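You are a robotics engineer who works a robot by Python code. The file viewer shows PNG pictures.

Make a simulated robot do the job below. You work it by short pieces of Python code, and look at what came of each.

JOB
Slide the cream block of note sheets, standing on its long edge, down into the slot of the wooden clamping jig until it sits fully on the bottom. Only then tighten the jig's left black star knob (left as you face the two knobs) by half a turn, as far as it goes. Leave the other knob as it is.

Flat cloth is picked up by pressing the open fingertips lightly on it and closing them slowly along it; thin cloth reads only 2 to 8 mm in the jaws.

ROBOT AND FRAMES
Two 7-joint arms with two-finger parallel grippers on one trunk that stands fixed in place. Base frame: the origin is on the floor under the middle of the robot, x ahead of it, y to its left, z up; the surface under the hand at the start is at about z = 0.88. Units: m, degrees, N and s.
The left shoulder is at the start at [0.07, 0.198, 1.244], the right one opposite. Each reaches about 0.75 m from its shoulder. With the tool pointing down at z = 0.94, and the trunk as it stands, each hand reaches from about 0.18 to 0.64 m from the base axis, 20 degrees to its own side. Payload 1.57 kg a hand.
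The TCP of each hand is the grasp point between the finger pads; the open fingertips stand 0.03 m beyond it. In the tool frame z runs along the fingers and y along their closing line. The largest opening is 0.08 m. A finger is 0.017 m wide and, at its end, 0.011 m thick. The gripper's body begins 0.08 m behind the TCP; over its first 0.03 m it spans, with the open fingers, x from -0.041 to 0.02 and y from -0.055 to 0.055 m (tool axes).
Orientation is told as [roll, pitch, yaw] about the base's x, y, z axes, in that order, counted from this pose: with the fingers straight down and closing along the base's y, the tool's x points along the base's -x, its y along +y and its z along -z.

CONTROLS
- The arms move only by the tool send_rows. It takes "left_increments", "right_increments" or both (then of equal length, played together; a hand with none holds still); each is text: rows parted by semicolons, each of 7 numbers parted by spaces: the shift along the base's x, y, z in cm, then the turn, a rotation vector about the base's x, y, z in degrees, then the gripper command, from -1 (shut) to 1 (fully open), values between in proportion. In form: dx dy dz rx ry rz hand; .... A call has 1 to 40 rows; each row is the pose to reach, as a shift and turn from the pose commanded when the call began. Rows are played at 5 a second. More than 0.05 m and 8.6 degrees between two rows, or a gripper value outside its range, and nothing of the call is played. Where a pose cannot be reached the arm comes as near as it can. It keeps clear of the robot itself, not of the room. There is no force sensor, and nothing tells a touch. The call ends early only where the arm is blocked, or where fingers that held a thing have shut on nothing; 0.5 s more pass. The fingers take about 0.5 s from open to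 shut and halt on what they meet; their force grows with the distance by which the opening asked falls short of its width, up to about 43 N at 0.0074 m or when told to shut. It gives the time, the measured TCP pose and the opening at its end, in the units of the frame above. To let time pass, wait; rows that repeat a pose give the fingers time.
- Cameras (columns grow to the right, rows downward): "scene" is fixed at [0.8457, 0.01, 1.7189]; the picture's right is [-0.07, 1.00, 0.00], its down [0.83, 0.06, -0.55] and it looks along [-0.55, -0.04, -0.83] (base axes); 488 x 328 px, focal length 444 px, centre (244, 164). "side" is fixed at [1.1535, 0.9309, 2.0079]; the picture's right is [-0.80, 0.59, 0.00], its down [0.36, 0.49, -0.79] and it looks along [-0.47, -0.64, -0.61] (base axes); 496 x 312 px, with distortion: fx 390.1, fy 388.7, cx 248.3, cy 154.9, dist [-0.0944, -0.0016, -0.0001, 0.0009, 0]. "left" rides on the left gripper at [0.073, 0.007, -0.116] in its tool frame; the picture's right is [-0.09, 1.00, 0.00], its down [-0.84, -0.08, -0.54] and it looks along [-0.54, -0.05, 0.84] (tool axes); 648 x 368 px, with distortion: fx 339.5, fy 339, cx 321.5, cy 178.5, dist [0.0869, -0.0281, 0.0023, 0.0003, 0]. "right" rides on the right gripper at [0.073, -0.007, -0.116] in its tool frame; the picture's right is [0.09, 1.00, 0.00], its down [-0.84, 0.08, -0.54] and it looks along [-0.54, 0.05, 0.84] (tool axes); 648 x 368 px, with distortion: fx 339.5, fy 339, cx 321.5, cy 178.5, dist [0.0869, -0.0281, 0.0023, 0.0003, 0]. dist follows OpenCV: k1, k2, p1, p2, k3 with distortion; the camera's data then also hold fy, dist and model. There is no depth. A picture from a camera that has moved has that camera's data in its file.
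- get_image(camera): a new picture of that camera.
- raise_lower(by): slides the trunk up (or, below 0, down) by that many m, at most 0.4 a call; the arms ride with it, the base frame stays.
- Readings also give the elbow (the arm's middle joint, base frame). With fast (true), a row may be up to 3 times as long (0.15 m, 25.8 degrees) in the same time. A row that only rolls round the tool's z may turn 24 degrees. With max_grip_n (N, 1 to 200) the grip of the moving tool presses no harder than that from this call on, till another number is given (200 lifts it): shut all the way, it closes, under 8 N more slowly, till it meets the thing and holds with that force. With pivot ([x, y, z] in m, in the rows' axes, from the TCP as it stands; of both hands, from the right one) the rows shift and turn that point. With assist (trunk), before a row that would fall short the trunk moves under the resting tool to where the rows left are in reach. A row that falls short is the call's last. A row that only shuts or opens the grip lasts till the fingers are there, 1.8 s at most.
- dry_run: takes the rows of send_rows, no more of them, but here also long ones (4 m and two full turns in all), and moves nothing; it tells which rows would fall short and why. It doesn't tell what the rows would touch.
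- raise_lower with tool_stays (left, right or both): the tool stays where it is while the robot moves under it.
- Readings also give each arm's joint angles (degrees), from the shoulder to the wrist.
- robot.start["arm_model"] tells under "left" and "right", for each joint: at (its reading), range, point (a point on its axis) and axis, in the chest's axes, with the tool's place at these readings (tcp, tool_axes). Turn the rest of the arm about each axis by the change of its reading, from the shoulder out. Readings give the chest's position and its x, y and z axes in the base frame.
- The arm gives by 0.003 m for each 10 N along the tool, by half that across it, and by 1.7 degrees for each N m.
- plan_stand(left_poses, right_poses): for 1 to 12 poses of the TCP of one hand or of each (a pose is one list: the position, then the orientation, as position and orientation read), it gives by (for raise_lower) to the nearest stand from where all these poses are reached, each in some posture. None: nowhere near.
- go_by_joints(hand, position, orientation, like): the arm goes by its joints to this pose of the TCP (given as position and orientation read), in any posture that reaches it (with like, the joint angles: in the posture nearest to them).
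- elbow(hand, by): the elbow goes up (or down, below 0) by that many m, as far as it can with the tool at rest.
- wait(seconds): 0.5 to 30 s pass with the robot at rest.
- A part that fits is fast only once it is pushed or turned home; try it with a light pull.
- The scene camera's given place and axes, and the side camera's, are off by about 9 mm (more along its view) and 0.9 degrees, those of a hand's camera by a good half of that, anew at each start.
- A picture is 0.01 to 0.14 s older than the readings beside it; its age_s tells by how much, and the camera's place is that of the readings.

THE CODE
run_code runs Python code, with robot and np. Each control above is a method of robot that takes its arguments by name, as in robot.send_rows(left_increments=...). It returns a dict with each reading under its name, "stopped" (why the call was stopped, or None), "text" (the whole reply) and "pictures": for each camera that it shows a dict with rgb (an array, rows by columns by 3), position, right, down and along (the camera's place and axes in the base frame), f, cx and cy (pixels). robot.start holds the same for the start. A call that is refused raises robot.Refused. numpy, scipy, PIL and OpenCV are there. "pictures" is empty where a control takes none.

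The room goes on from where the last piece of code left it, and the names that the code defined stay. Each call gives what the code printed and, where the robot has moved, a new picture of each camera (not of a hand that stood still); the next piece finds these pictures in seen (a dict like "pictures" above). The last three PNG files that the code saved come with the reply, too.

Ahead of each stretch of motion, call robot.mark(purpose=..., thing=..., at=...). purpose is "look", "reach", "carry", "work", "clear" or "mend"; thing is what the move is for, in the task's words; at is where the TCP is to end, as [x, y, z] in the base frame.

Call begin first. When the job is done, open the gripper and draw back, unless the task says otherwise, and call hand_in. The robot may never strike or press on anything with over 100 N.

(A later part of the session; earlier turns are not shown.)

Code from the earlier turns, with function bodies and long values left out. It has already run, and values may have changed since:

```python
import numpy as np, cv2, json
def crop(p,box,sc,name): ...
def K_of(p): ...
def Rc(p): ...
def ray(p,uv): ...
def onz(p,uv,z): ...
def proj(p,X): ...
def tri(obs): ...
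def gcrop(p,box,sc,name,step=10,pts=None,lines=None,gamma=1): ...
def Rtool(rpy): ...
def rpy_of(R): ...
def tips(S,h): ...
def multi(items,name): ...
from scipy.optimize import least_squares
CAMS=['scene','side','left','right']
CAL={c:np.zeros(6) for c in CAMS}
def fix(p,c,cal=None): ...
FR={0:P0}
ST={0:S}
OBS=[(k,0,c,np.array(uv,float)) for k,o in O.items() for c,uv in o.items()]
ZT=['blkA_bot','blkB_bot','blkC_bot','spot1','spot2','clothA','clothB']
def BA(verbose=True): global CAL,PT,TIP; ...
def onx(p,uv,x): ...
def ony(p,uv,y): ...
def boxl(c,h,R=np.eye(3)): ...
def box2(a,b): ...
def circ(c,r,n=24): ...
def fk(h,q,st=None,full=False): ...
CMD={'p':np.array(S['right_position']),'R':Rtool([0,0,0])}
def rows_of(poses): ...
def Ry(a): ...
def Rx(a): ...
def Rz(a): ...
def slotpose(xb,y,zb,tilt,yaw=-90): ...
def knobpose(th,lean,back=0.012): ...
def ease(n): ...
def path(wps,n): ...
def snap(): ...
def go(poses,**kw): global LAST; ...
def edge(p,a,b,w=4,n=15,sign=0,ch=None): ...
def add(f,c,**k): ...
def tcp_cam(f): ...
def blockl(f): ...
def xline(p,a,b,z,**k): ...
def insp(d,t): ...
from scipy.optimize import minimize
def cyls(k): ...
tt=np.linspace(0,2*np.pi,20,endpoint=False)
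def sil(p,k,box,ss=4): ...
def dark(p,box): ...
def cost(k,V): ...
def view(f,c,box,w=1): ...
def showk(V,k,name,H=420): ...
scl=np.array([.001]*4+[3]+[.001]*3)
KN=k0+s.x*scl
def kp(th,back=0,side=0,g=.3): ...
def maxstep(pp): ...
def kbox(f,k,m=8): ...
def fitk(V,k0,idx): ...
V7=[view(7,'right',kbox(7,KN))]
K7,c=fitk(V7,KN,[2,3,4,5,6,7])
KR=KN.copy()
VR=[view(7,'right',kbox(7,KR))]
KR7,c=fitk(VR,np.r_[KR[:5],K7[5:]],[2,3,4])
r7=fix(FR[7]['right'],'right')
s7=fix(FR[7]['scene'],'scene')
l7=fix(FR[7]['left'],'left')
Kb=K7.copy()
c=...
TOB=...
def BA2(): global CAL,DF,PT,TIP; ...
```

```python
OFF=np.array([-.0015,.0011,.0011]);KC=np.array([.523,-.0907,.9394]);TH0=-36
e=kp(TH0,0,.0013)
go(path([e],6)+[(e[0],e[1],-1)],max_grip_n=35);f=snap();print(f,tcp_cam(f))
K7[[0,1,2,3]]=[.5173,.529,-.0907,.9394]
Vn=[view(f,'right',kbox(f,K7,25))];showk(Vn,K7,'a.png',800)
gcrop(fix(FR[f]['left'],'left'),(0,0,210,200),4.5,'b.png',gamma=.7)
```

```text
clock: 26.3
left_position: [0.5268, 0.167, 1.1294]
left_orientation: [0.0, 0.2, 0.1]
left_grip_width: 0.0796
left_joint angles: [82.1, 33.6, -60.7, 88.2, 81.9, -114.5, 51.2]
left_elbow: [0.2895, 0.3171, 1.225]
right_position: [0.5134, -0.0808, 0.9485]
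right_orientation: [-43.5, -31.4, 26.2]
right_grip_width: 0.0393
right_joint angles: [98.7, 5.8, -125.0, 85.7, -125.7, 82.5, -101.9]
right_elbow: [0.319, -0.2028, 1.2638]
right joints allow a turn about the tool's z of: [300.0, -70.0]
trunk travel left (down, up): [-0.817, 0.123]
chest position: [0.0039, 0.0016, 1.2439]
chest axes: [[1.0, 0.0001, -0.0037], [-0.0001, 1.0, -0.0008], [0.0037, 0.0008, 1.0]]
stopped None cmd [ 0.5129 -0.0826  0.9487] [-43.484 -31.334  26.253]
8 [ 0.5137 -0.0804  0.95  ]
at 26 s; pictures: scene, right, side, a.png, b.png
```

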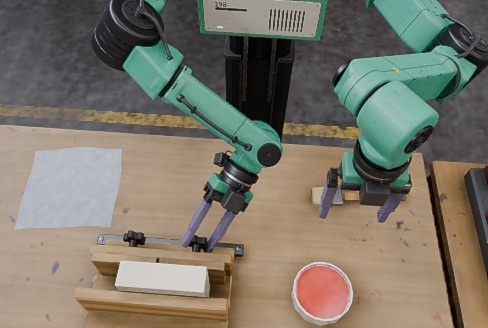

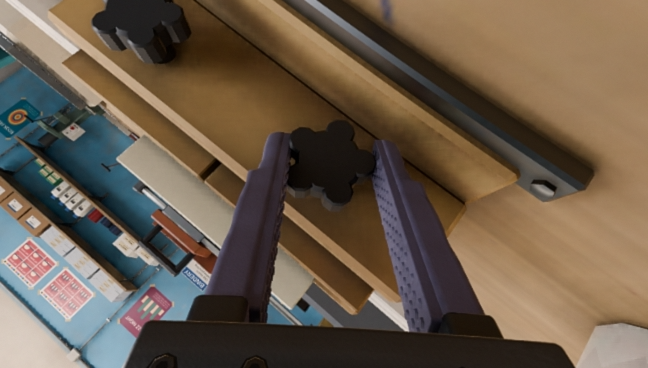

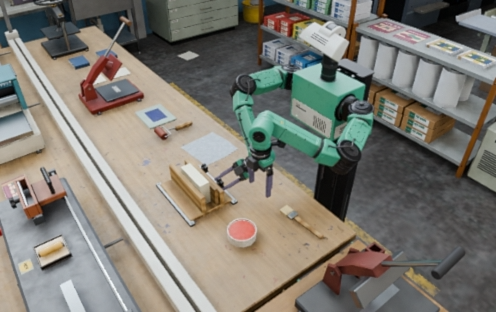

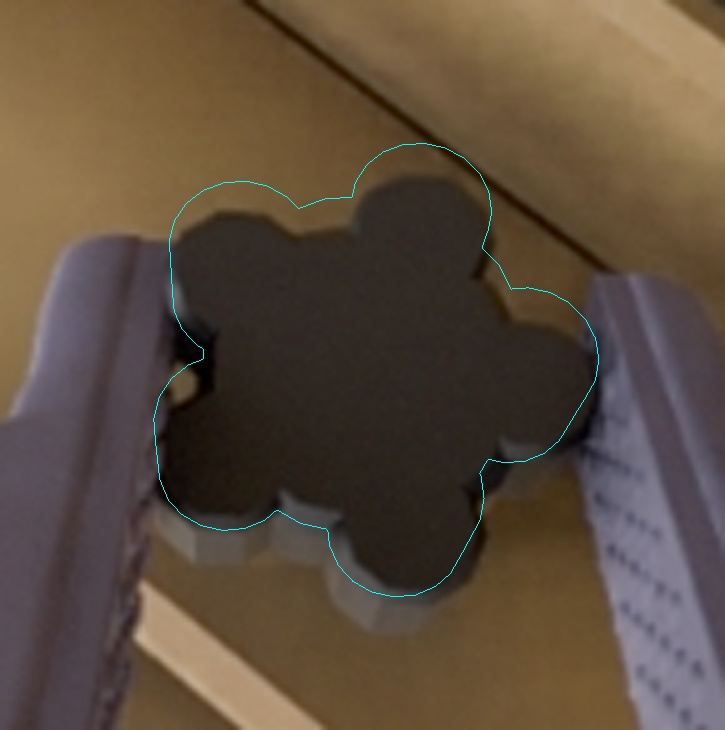

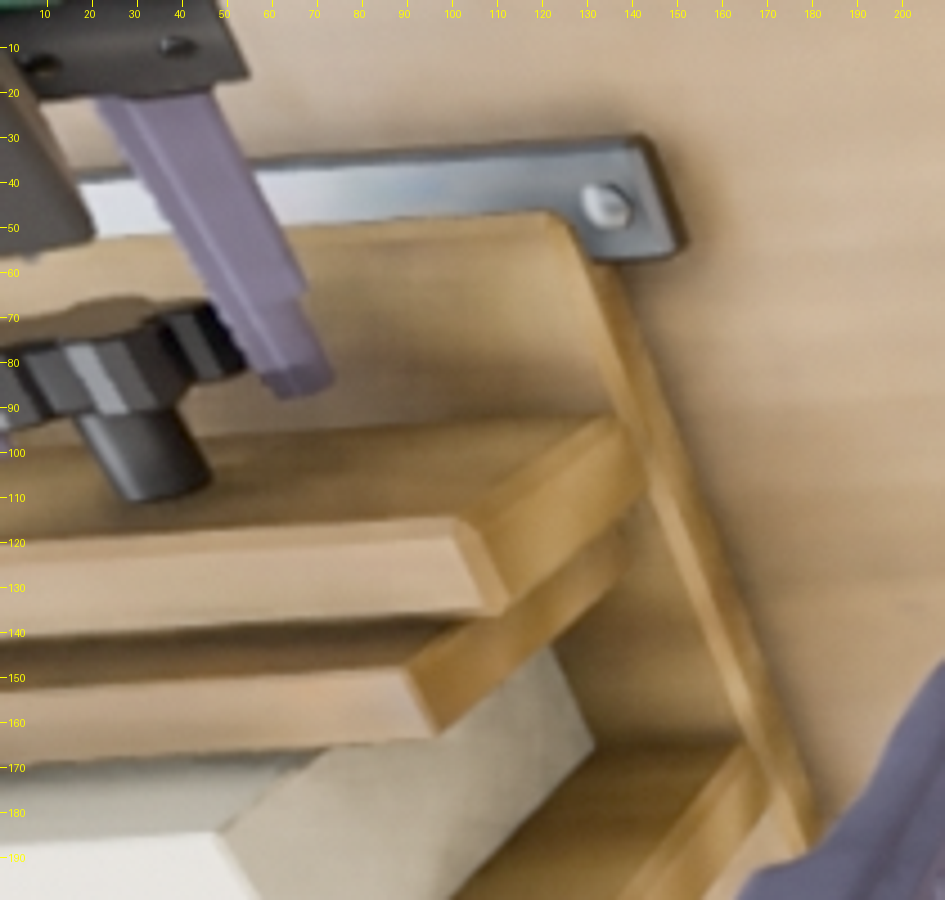

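```python
def kview(f,k):
    p=fix(FR[f]['right'],'right');b=kbox(f,k,14)
    a=np.asarray(p['rgb'])[b[1]:b[3],b[0]:b[2]].astype(float)
    fing=cv2.dilate(cv2.morphologyEx((cv2.GaussianBlur(a[...,2]-a[...,1],(0,0),1)>4).astype(np.uint8),cv2.MORPH_OPEN,np.ones((3,3))),np.ones((5,5)))
    return (p,b,dark(p,b),1.-fing)
def kmeas(f,al,name='a.png'):
    k=K7.copy();k[4]=al;v=kview(f,k);k,c=fitk([v],k,[2,3,4]);showk([v],k,name,600)
    R=Rtool(ST[f]['right_orientation']);loc=R.T@(np.array([.523,k[2],k[3]])-tcp_cam(f))
    th=np.degrees(np.arctan2(R[2,1],R[1,1]))
    print(f,'knob',k[2:5],'cost',round(c),'in tool',loc,'hand angle %.1f'%th,'by reading',np.array(ST[f]['right_position'])+R@loc);return k,loc
k,loc=kmeas(7,18,'b.png');print(np.array([.4876,-.0661,.9684])+Rtool(ST[7]['right_orientation'])@loc)
k,loc=kmeas(8,18);print(CMD['p']+CMD['R']@loc, KC-OFF)
```

```text
7 knob [-0.0901  0.9405 17.9272] cost 127 in tool [-0.0041 -0.0021  0.0545] hand angle -37.6 by reading [ 0.5247 -0.0905  0.9397]
[ 0.5258 -0.0916  0.9386]
8 knob [-0.0889  0.9422 18.2504] cost 331 in tool [ 0.0001 -0.0022  0.0146] hand angle -36.0 by reading [ 0.5227 -0.0893  0.9407]
[ 0.5222 -0.0911  0.9409] [ 0.5245 -0.0918  0.9383]
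at 26 s; pictures: b.png, a.png
```

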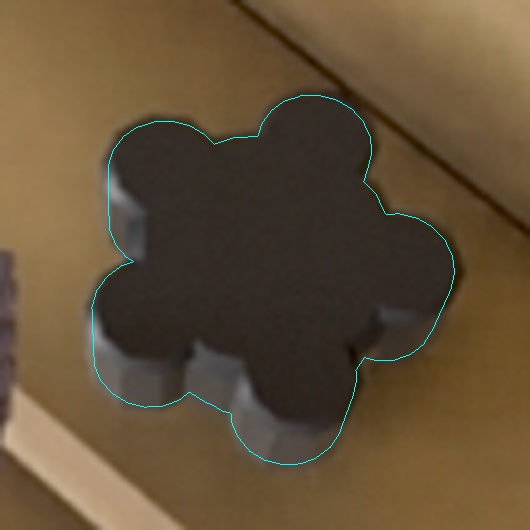

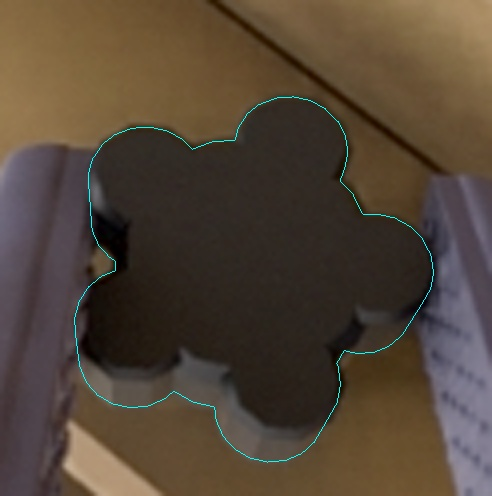

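```python
PV=np.array([.523,-.0912,.9403])
def arc(deg,n,g):
    return [(PV+Rx(deg*s)@(CMD['p']-PV),Rx(deg*s)@CMD['R'],g) for s in ease(n)]
pp=arc(92,18,-1);print(maxstep(pp),robot.dry_run(right_increments=rows_of(pp))['text'])
robot.mark(purpose='work',thing="jig's left black star knob",at=[float(v) for v in pp[-1][0]])
go(pp);f=snap();k,loc=kmeas(f,110);print(CMD['p']+CMD['R']@loc)
gcrop(fix(FR[f]['left'],'left'),(0,30,210,240),4.5,'b.png',gamma=.7)
```

```text
7.987816172678801 every row is in reach
clock: 30.3
left_position: [0.5247, 0.166, 1.1292]
left_orientation: [0.0, 0.2, 0.1]
left_grip_width: 0.0796
left_joint angles: [82.1, 33.6, -60.7, 88.2, 81.9, -114.5, 51.2]
left_elbow: [0.2895, 0.3171, 1.225]
right_position: [0.5129, -0.0995, 0.9493]
right_orientation: [62.5, -20.8, -34.8]
right_grip_width: 0.0393
right_joint angles: [80.9, 60.1, -111.5, 98.9, -138.7, -3.6, -75.9]
right_elbow: [0.2145, -0.4028, 1.2076]
right joints allow a turn about the tool's z of: [270.0, -120.0]
trunk travel left (down, up): [-0.817, 0.123]
chest position: [0.0046, -0.0002, 1.2455]
chest axes: [[1.0, 0.0001, -0.0036], [-0.0001, 1.0, 0.0002], [0.0036, -0.0002, 1.0]]
stopped None cmd [ 0.5129 -0.0999  0.9486] [ 62.6744 -21.0659 -34.8242]
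9 knob [ -0.089    0.9414 109.2333] cost 1257 in tool [-0.0006 -0.0012  0.0166] hand angle 56.0 by reading [ 0.524  -0.0899  0.9413]
[ 0.5241 -0.0903  0.9406]
at 30 s; pictures: scene, right, side, a.png, b.png
```

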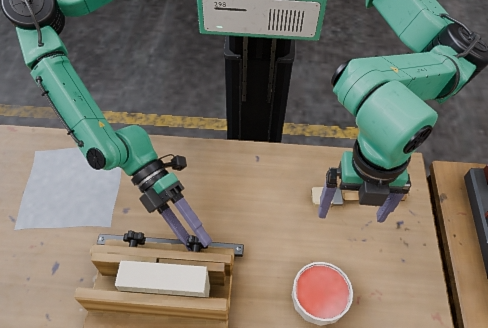

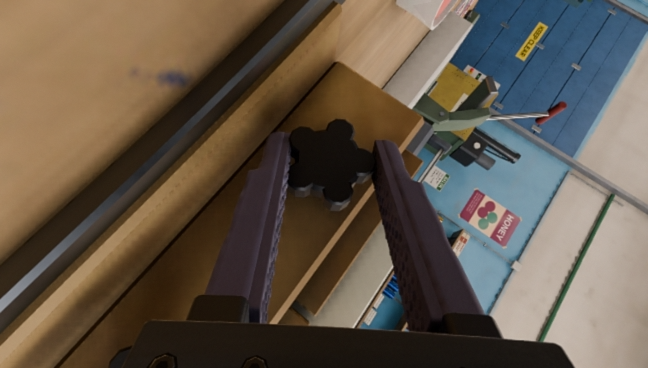

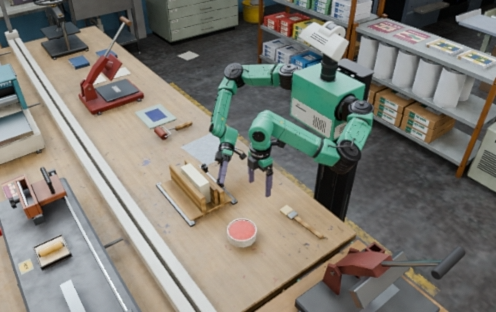

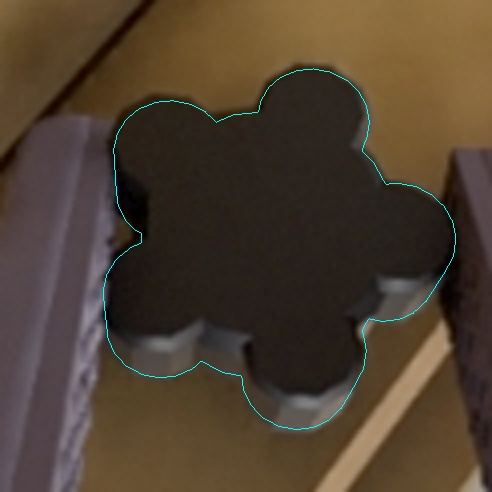

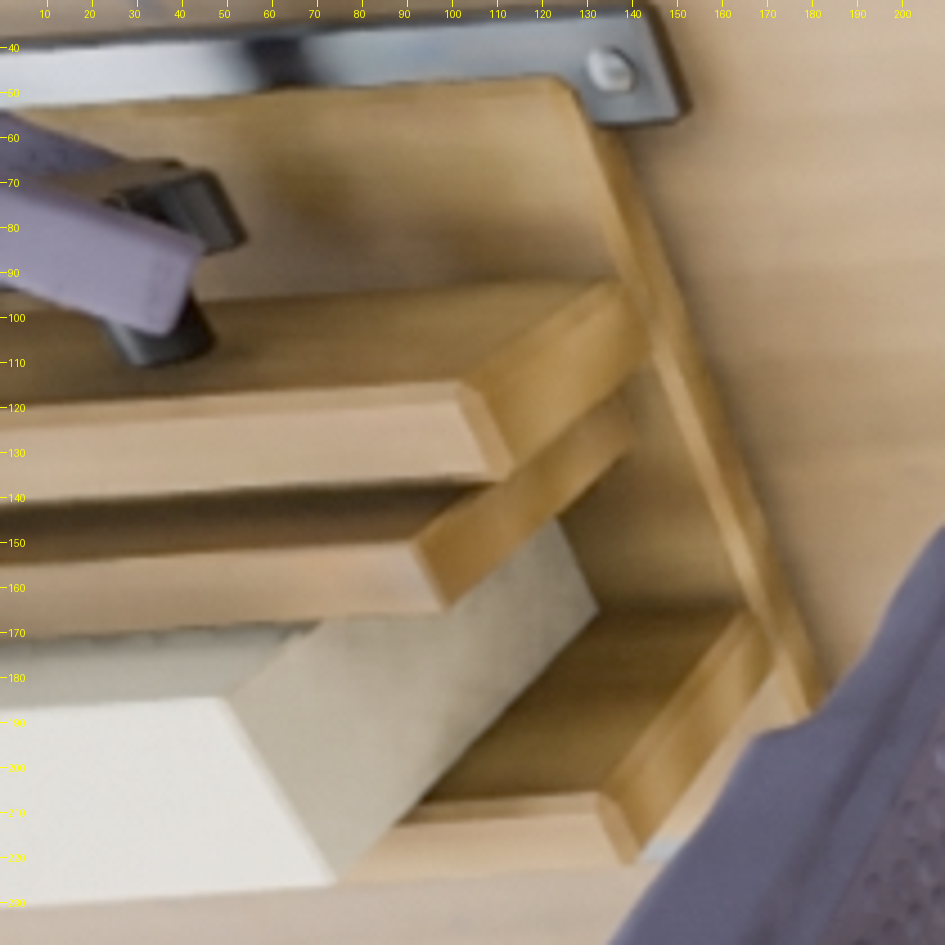

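```python
PV=np.array([.523,-.0908,.9404])
g=.27
p0,Rn=CMD['p'].copy(),CMD['R'].copy()
loc0=Rn.T@(PV-p0);print(loc0)
back=[]
for s in ease(21):
    R=Rx(-108.3*s)@Rn;l=loc0.copy();l[1]=np.interp(s,[0,.1,.9,1],[loc0[1],0,0,.0012]);back.append((PV-R@l,R,g))
pp=[(p0,Rn,g)]+back+[(back[-1][0],back[-1][1],-1)]
fw=[(PV+Rx(a)@(back[-1][0]-PV),Rx(a)@back[-1][1],-1) for a in range(10,101,10)]
t=robot.dry_run(right_increments=rows_of(pp+fw))['text'];print(maxstep(pp),t);assert t.startswith('every')
robot.mark(purpose='reach',thing="jig's left black star knob",at=[float(v) for v in pp[-1][0]])
go(pp);f=snap();k,loc=kmeas(f,110);print(CMD['p']+CMD['R']@loc)
gcrop(fix(FR[f]['left'],'left'),(0,30,210,240),4.5,'b.png',gamma=.7)
```

```text
[ 0.0001 -0.0017  0.0157]
8.093269135409754 every row is in reach
clock: 35.9
left_position: [0.5249, 0.1671, 1.1295]
left_orientation: [0.0, 0.1, 0.1]
left_grip_width: 0.0796
left_joint angles: [82.1, 33.5, -60.7, 88.1, 81.9, -114.5, 51.1]
left_elbow: [0.2895, 0.3171, 1.225]
right_position: [0.5106, -0.0804, 0.9495]
right_orientation: [-59.2, -22.9, 33.6]
right_grip_width: 0.0393
right_joint angles: [95.4, -5.4, -129.6, 75.0, -124.3, 91.5, -110.0]
right_elbow: [0.3149, -0.1516, 1.2509]
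right joints allow a turn about the tool's z of: [300.0, -60.0]
trunk travel left (down, up): [-0.817, 0.123]
chest position: [0.0036, -0.0005, 1.2433]
chest axes: [[1.0, -0.0001, -0.0031], [0.0001, 1.0, -0.0003], [0.0031, 0.0003, 1.0]]
stopped None cmd [ 0.5129 -0.082   0.9487] [-59.3716 -23.1464  33.5808]
10 knob [ -0.0889   0.9404 109.9478] cost 271 in tool [-0.0012  0.0011  0.0178] hand angle -52.3 by reading [ 0.5229 -0.0898  0.9407]
[ 0.5253 -0.0914  0.94  ]
at 36 s; pictures: scene, right, side, a.png, b.png
```

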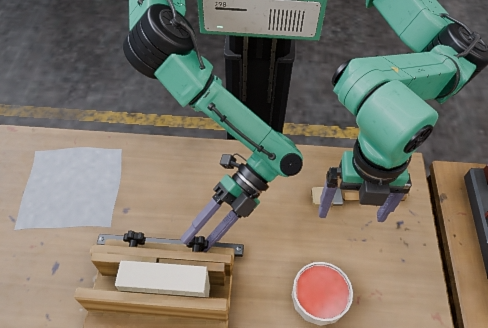

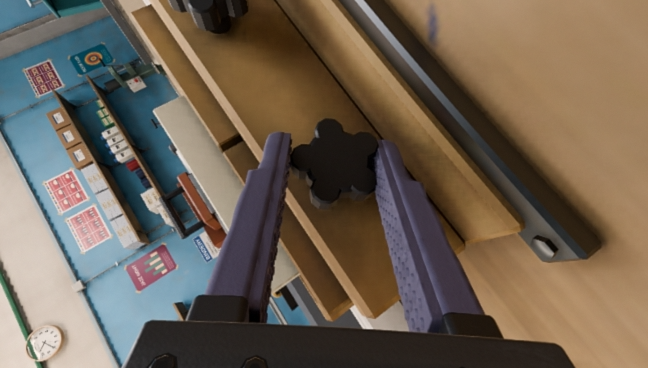

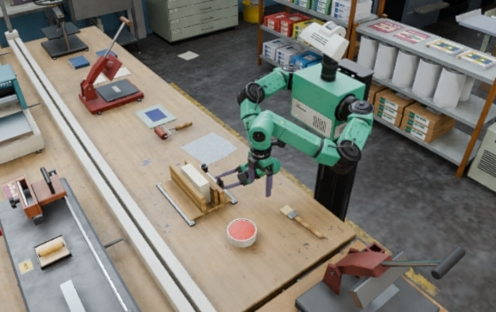

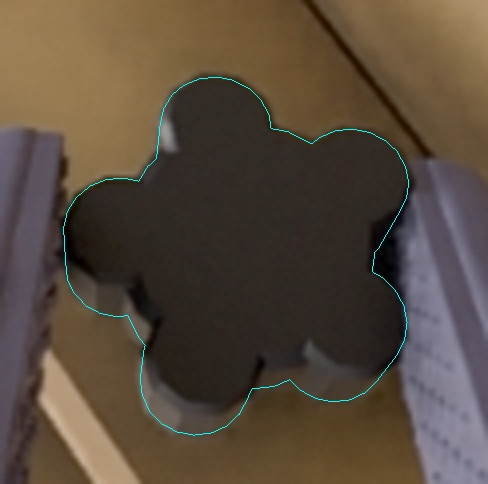

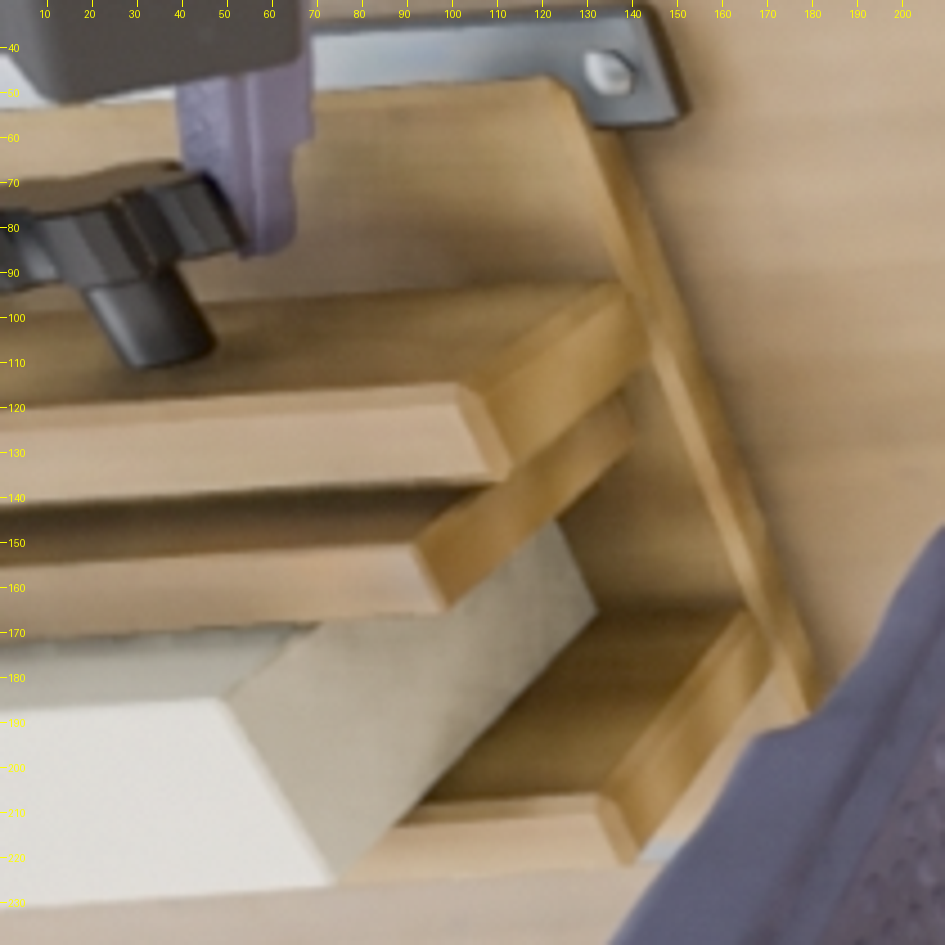

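```python
PV=np.array([.523,-.0910,.9403])
pp=arc(94,19,-1);print(maxstep(pp))
robot.mark(purpose='work',thing="jig's left black star knob",at=[float(v) for v in pp[-1][0]])
go(pp);f=snap();k,loc=kmeas(f,200);print(CMD['p']+CMD['R']@loc)
gcrop(fix(FR[f]['left'],'left'),(0,30,210,240),4.5,'b.png',gamma=.7)
```

```text
7.762458474399239
clock: 40.1
left_position: [0.5246, 0.1673, 1.1295]
left_orientation: [0.0, 0.1, 0.1]
left_grip_width: 0.0796
left_joint angles: [82.1, 33.4, -60.7, 87.8, 81.8, -114.5, 51.0]
left_elbow: [0.2913, 0.3161, 1.2265]
right_position: [0.5106, -0.0995, 0.9489]
right_orientation: [47.1, -29.8, -28.1]
right_grip_width: 0.0404
right_joint angles: [91.5, 56.6, -117.7, 104.6, -138.1, 14.6, -79.9]
right_elbow: [0.2272, -0.3925, 1.2351]
right joints allow a turn about the tool's z of: [350.0, -130.0]
trunk travel left (down, up): [-0.817, 0.123]
chest position: [0.0034, -0.0003, 1.2438]
chest axes: [[1.0, 0.0001, -0.0022], [-0.0001, 1.0, -0.0006], [0.0022, 0.0006, 1.0]]
stopped None cmd [ 0.5129 -0.1001  0.9487] [ 49.3114 -28.6808 -29.17  ]
11 knob [ -0.0895   0.9423 197.9477] cost 1286 in tool [-0.0004  0.0017  0.017 ] hand angle 39.5 by reading [ 0.5219 -0.0901  0.9401]
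[ 0.5242 -0.0903  0.9403]
at 40 s; pictures: scene, right, side, a.png, b.png
```

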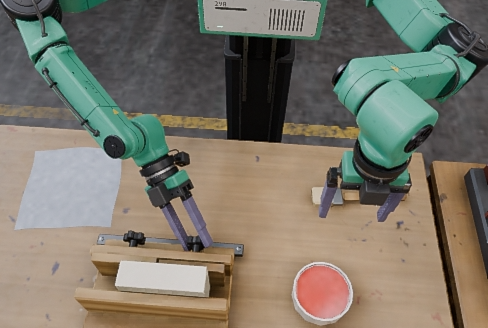

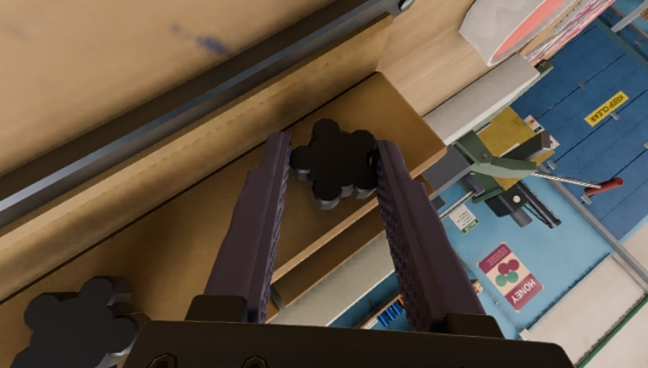

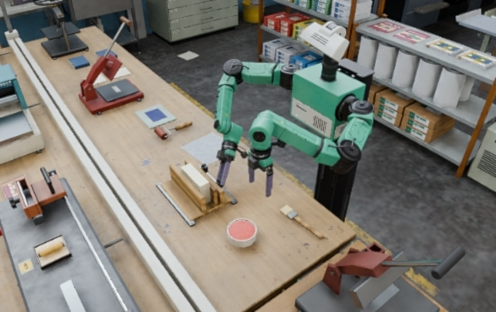

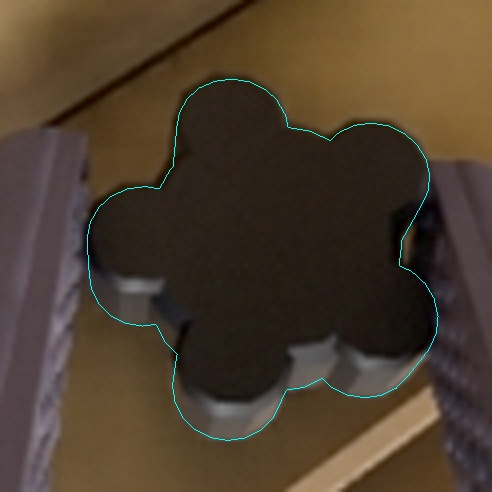

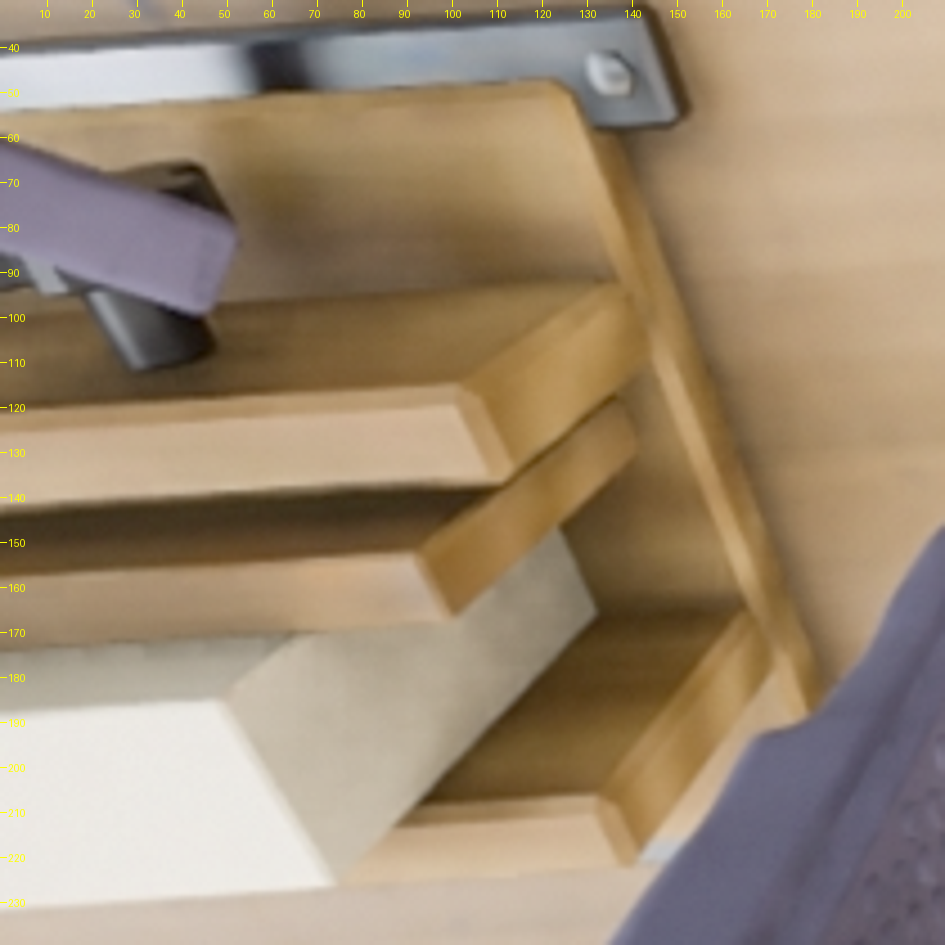

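```python
p0,Rn=CMD['p'].copy(),CMD['R'].copy();CMD['g']=.35
pp=[(p0,Rn,.35)]+path([(p0-Rn[:,2]*.045,Rn,.35),(np.array([.435,-.16,1.06]),Rx(22)@Ry(-30)@Rtool([0,0,0]),1)],11)
t=robot.dry_run(right_increments=rows_of(pp))['text'];print(maxstep(pp),t);assert t.startswith('every')
robot.mark(purpose='clear',thing="jig's left black star knob",at=[float(v) for v in pp[-1][0]])
go(pp);f=snap();k,loc=kmeas(f,198,'t8.jpg')
kr=K7.copy();kr[2]=-.2095;kr[3]=.9405;v=kview(f,kr);kr,c=fitk([v],kr,[2,3,4]);print('right knob',kr[2:5]);showk([v],kr,'t9.jpg',600);multi(['t8.jpg','t9.jpg'],'a.png')
gcrop(fix(FR[f]['left'],'left'),(0,30,210,240),4.5,'b.png',gamma=.7)
gcrop(FR[f]['scene'],(65,220,255,328),7,'c.png')
```

```text
4.767393108179833 every row is in reach
clock: 43.8
left_position: [0.5253, 0.1656, 1.1302]
left_orientation: [0.0, 0.2, 0.1]
left_grip_width: 0.0796
left_joint angles: [82.2, 33.3, -60.7, 87.7, 81.8, -114.5, 51.0]
left_elbow: [0.2896, 0.3137, 1.2254]
right_position: [0.4344, -0.1577, 1.0618]
right_orientation: [25.0, -27.4, -12.1]
right_grip_width: 0.0794
right_joint angles: [123.6, 79.0, -126.6, 123.7, -94.3, 47.8, -128.4]
right_elbow: [0.1355, -0.4399, 1.2694]
right joints allow a turn about the tool's z of: [300.0, -40.0]
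trunk travel left (down, up): [-0.817, 0.123]
chest position: [0.0041, -0.0004, 1.2446]
chest axes: [[1.0, 0.0, -0.0027], [0.0, 1.0, 0.0005], [0.0027, -0.0005, 1.0]]
stopped None cmd [ 0.435 -0.16   1.06 ] [ 25.0104 -27.6191 -12.2039]
12 knob [ -0.0918   0.9418 198.1766] cost 17 in tool [-0.0108  0.0167  0.1622] hand angle 22.0 by reading [ 0.5242 -0.0914  0.9425]
right knob [-0.2096  0.9415 18.4027]
at 44 s; pictures: scene, right, side, a.png, b.png, c.png
```

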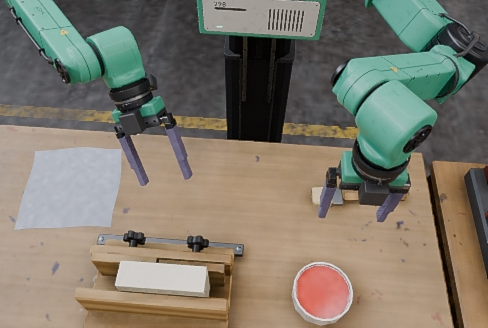

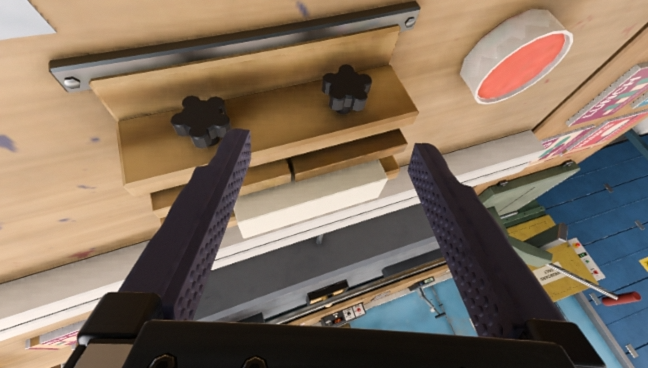

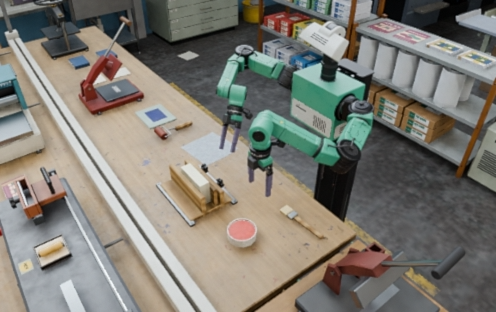

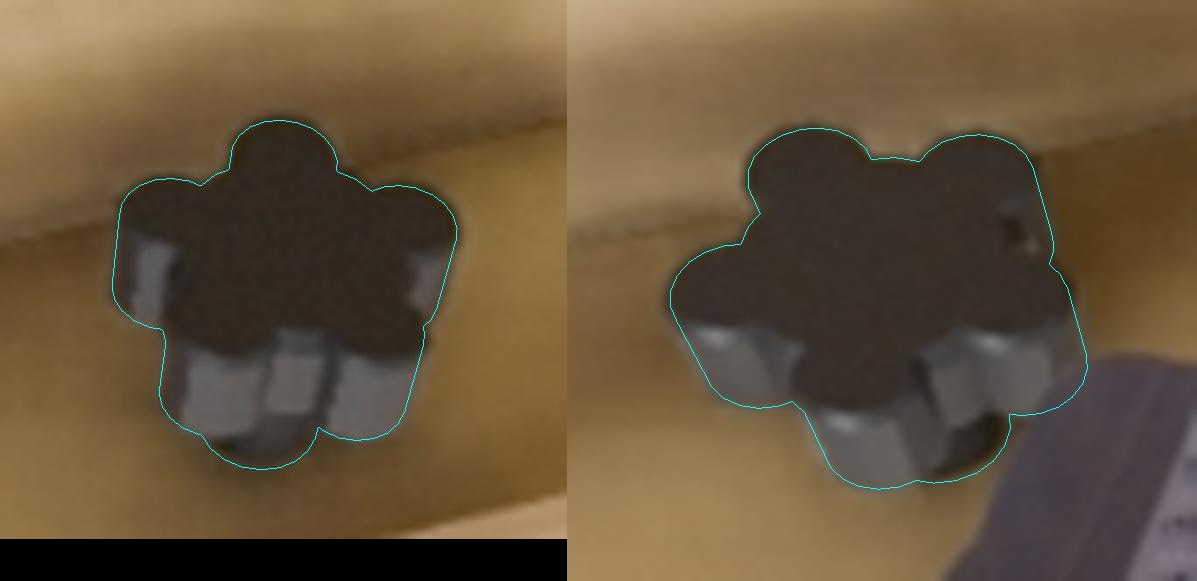

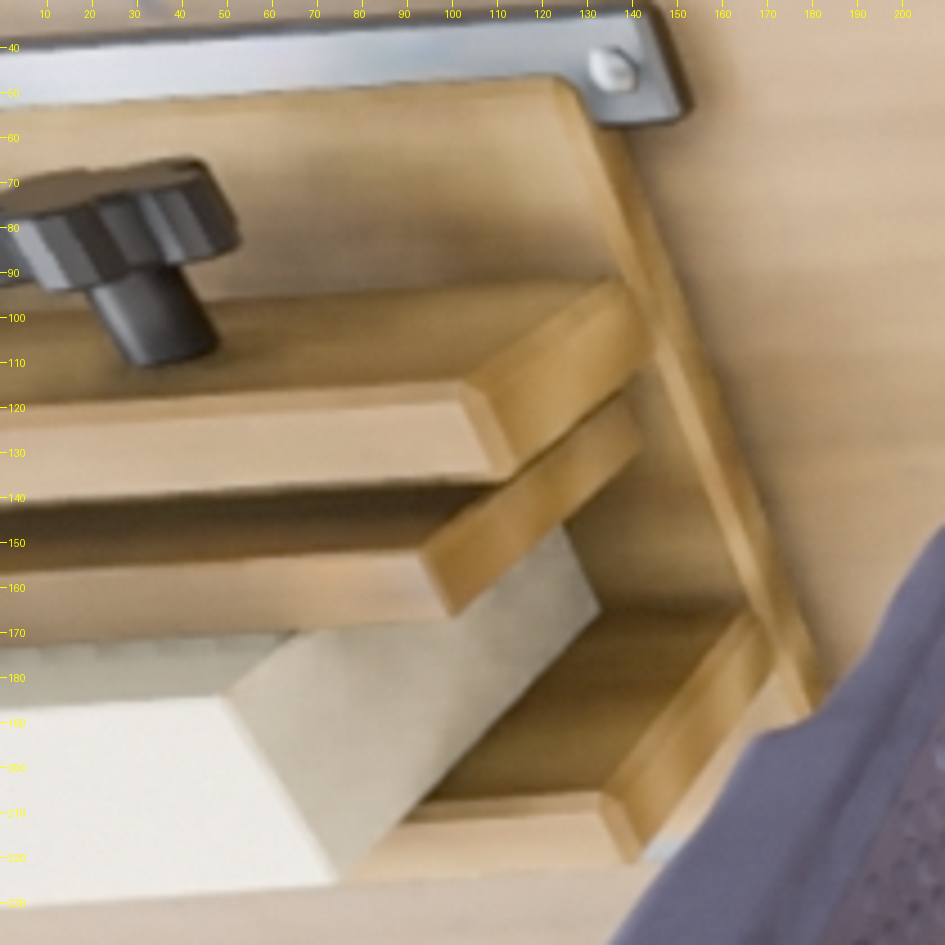

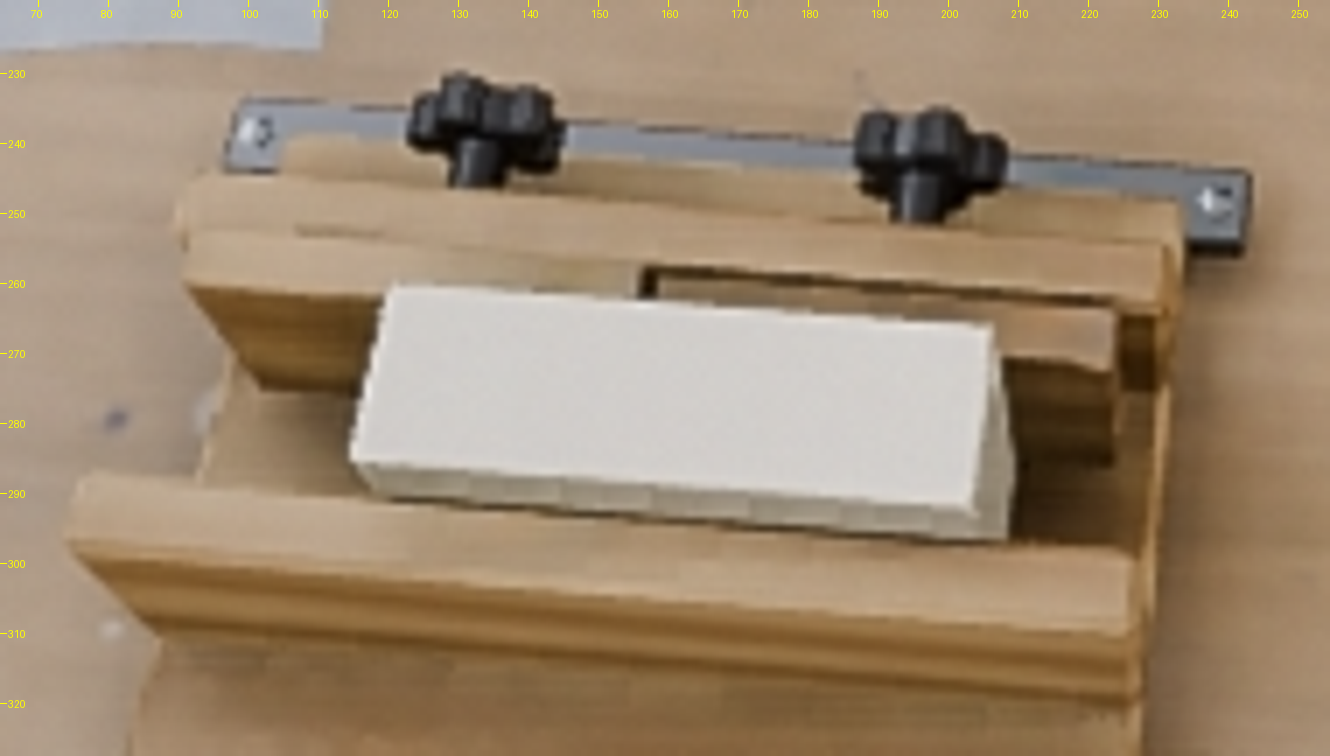

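Request:
hand_in()

```text
Handed in.
```

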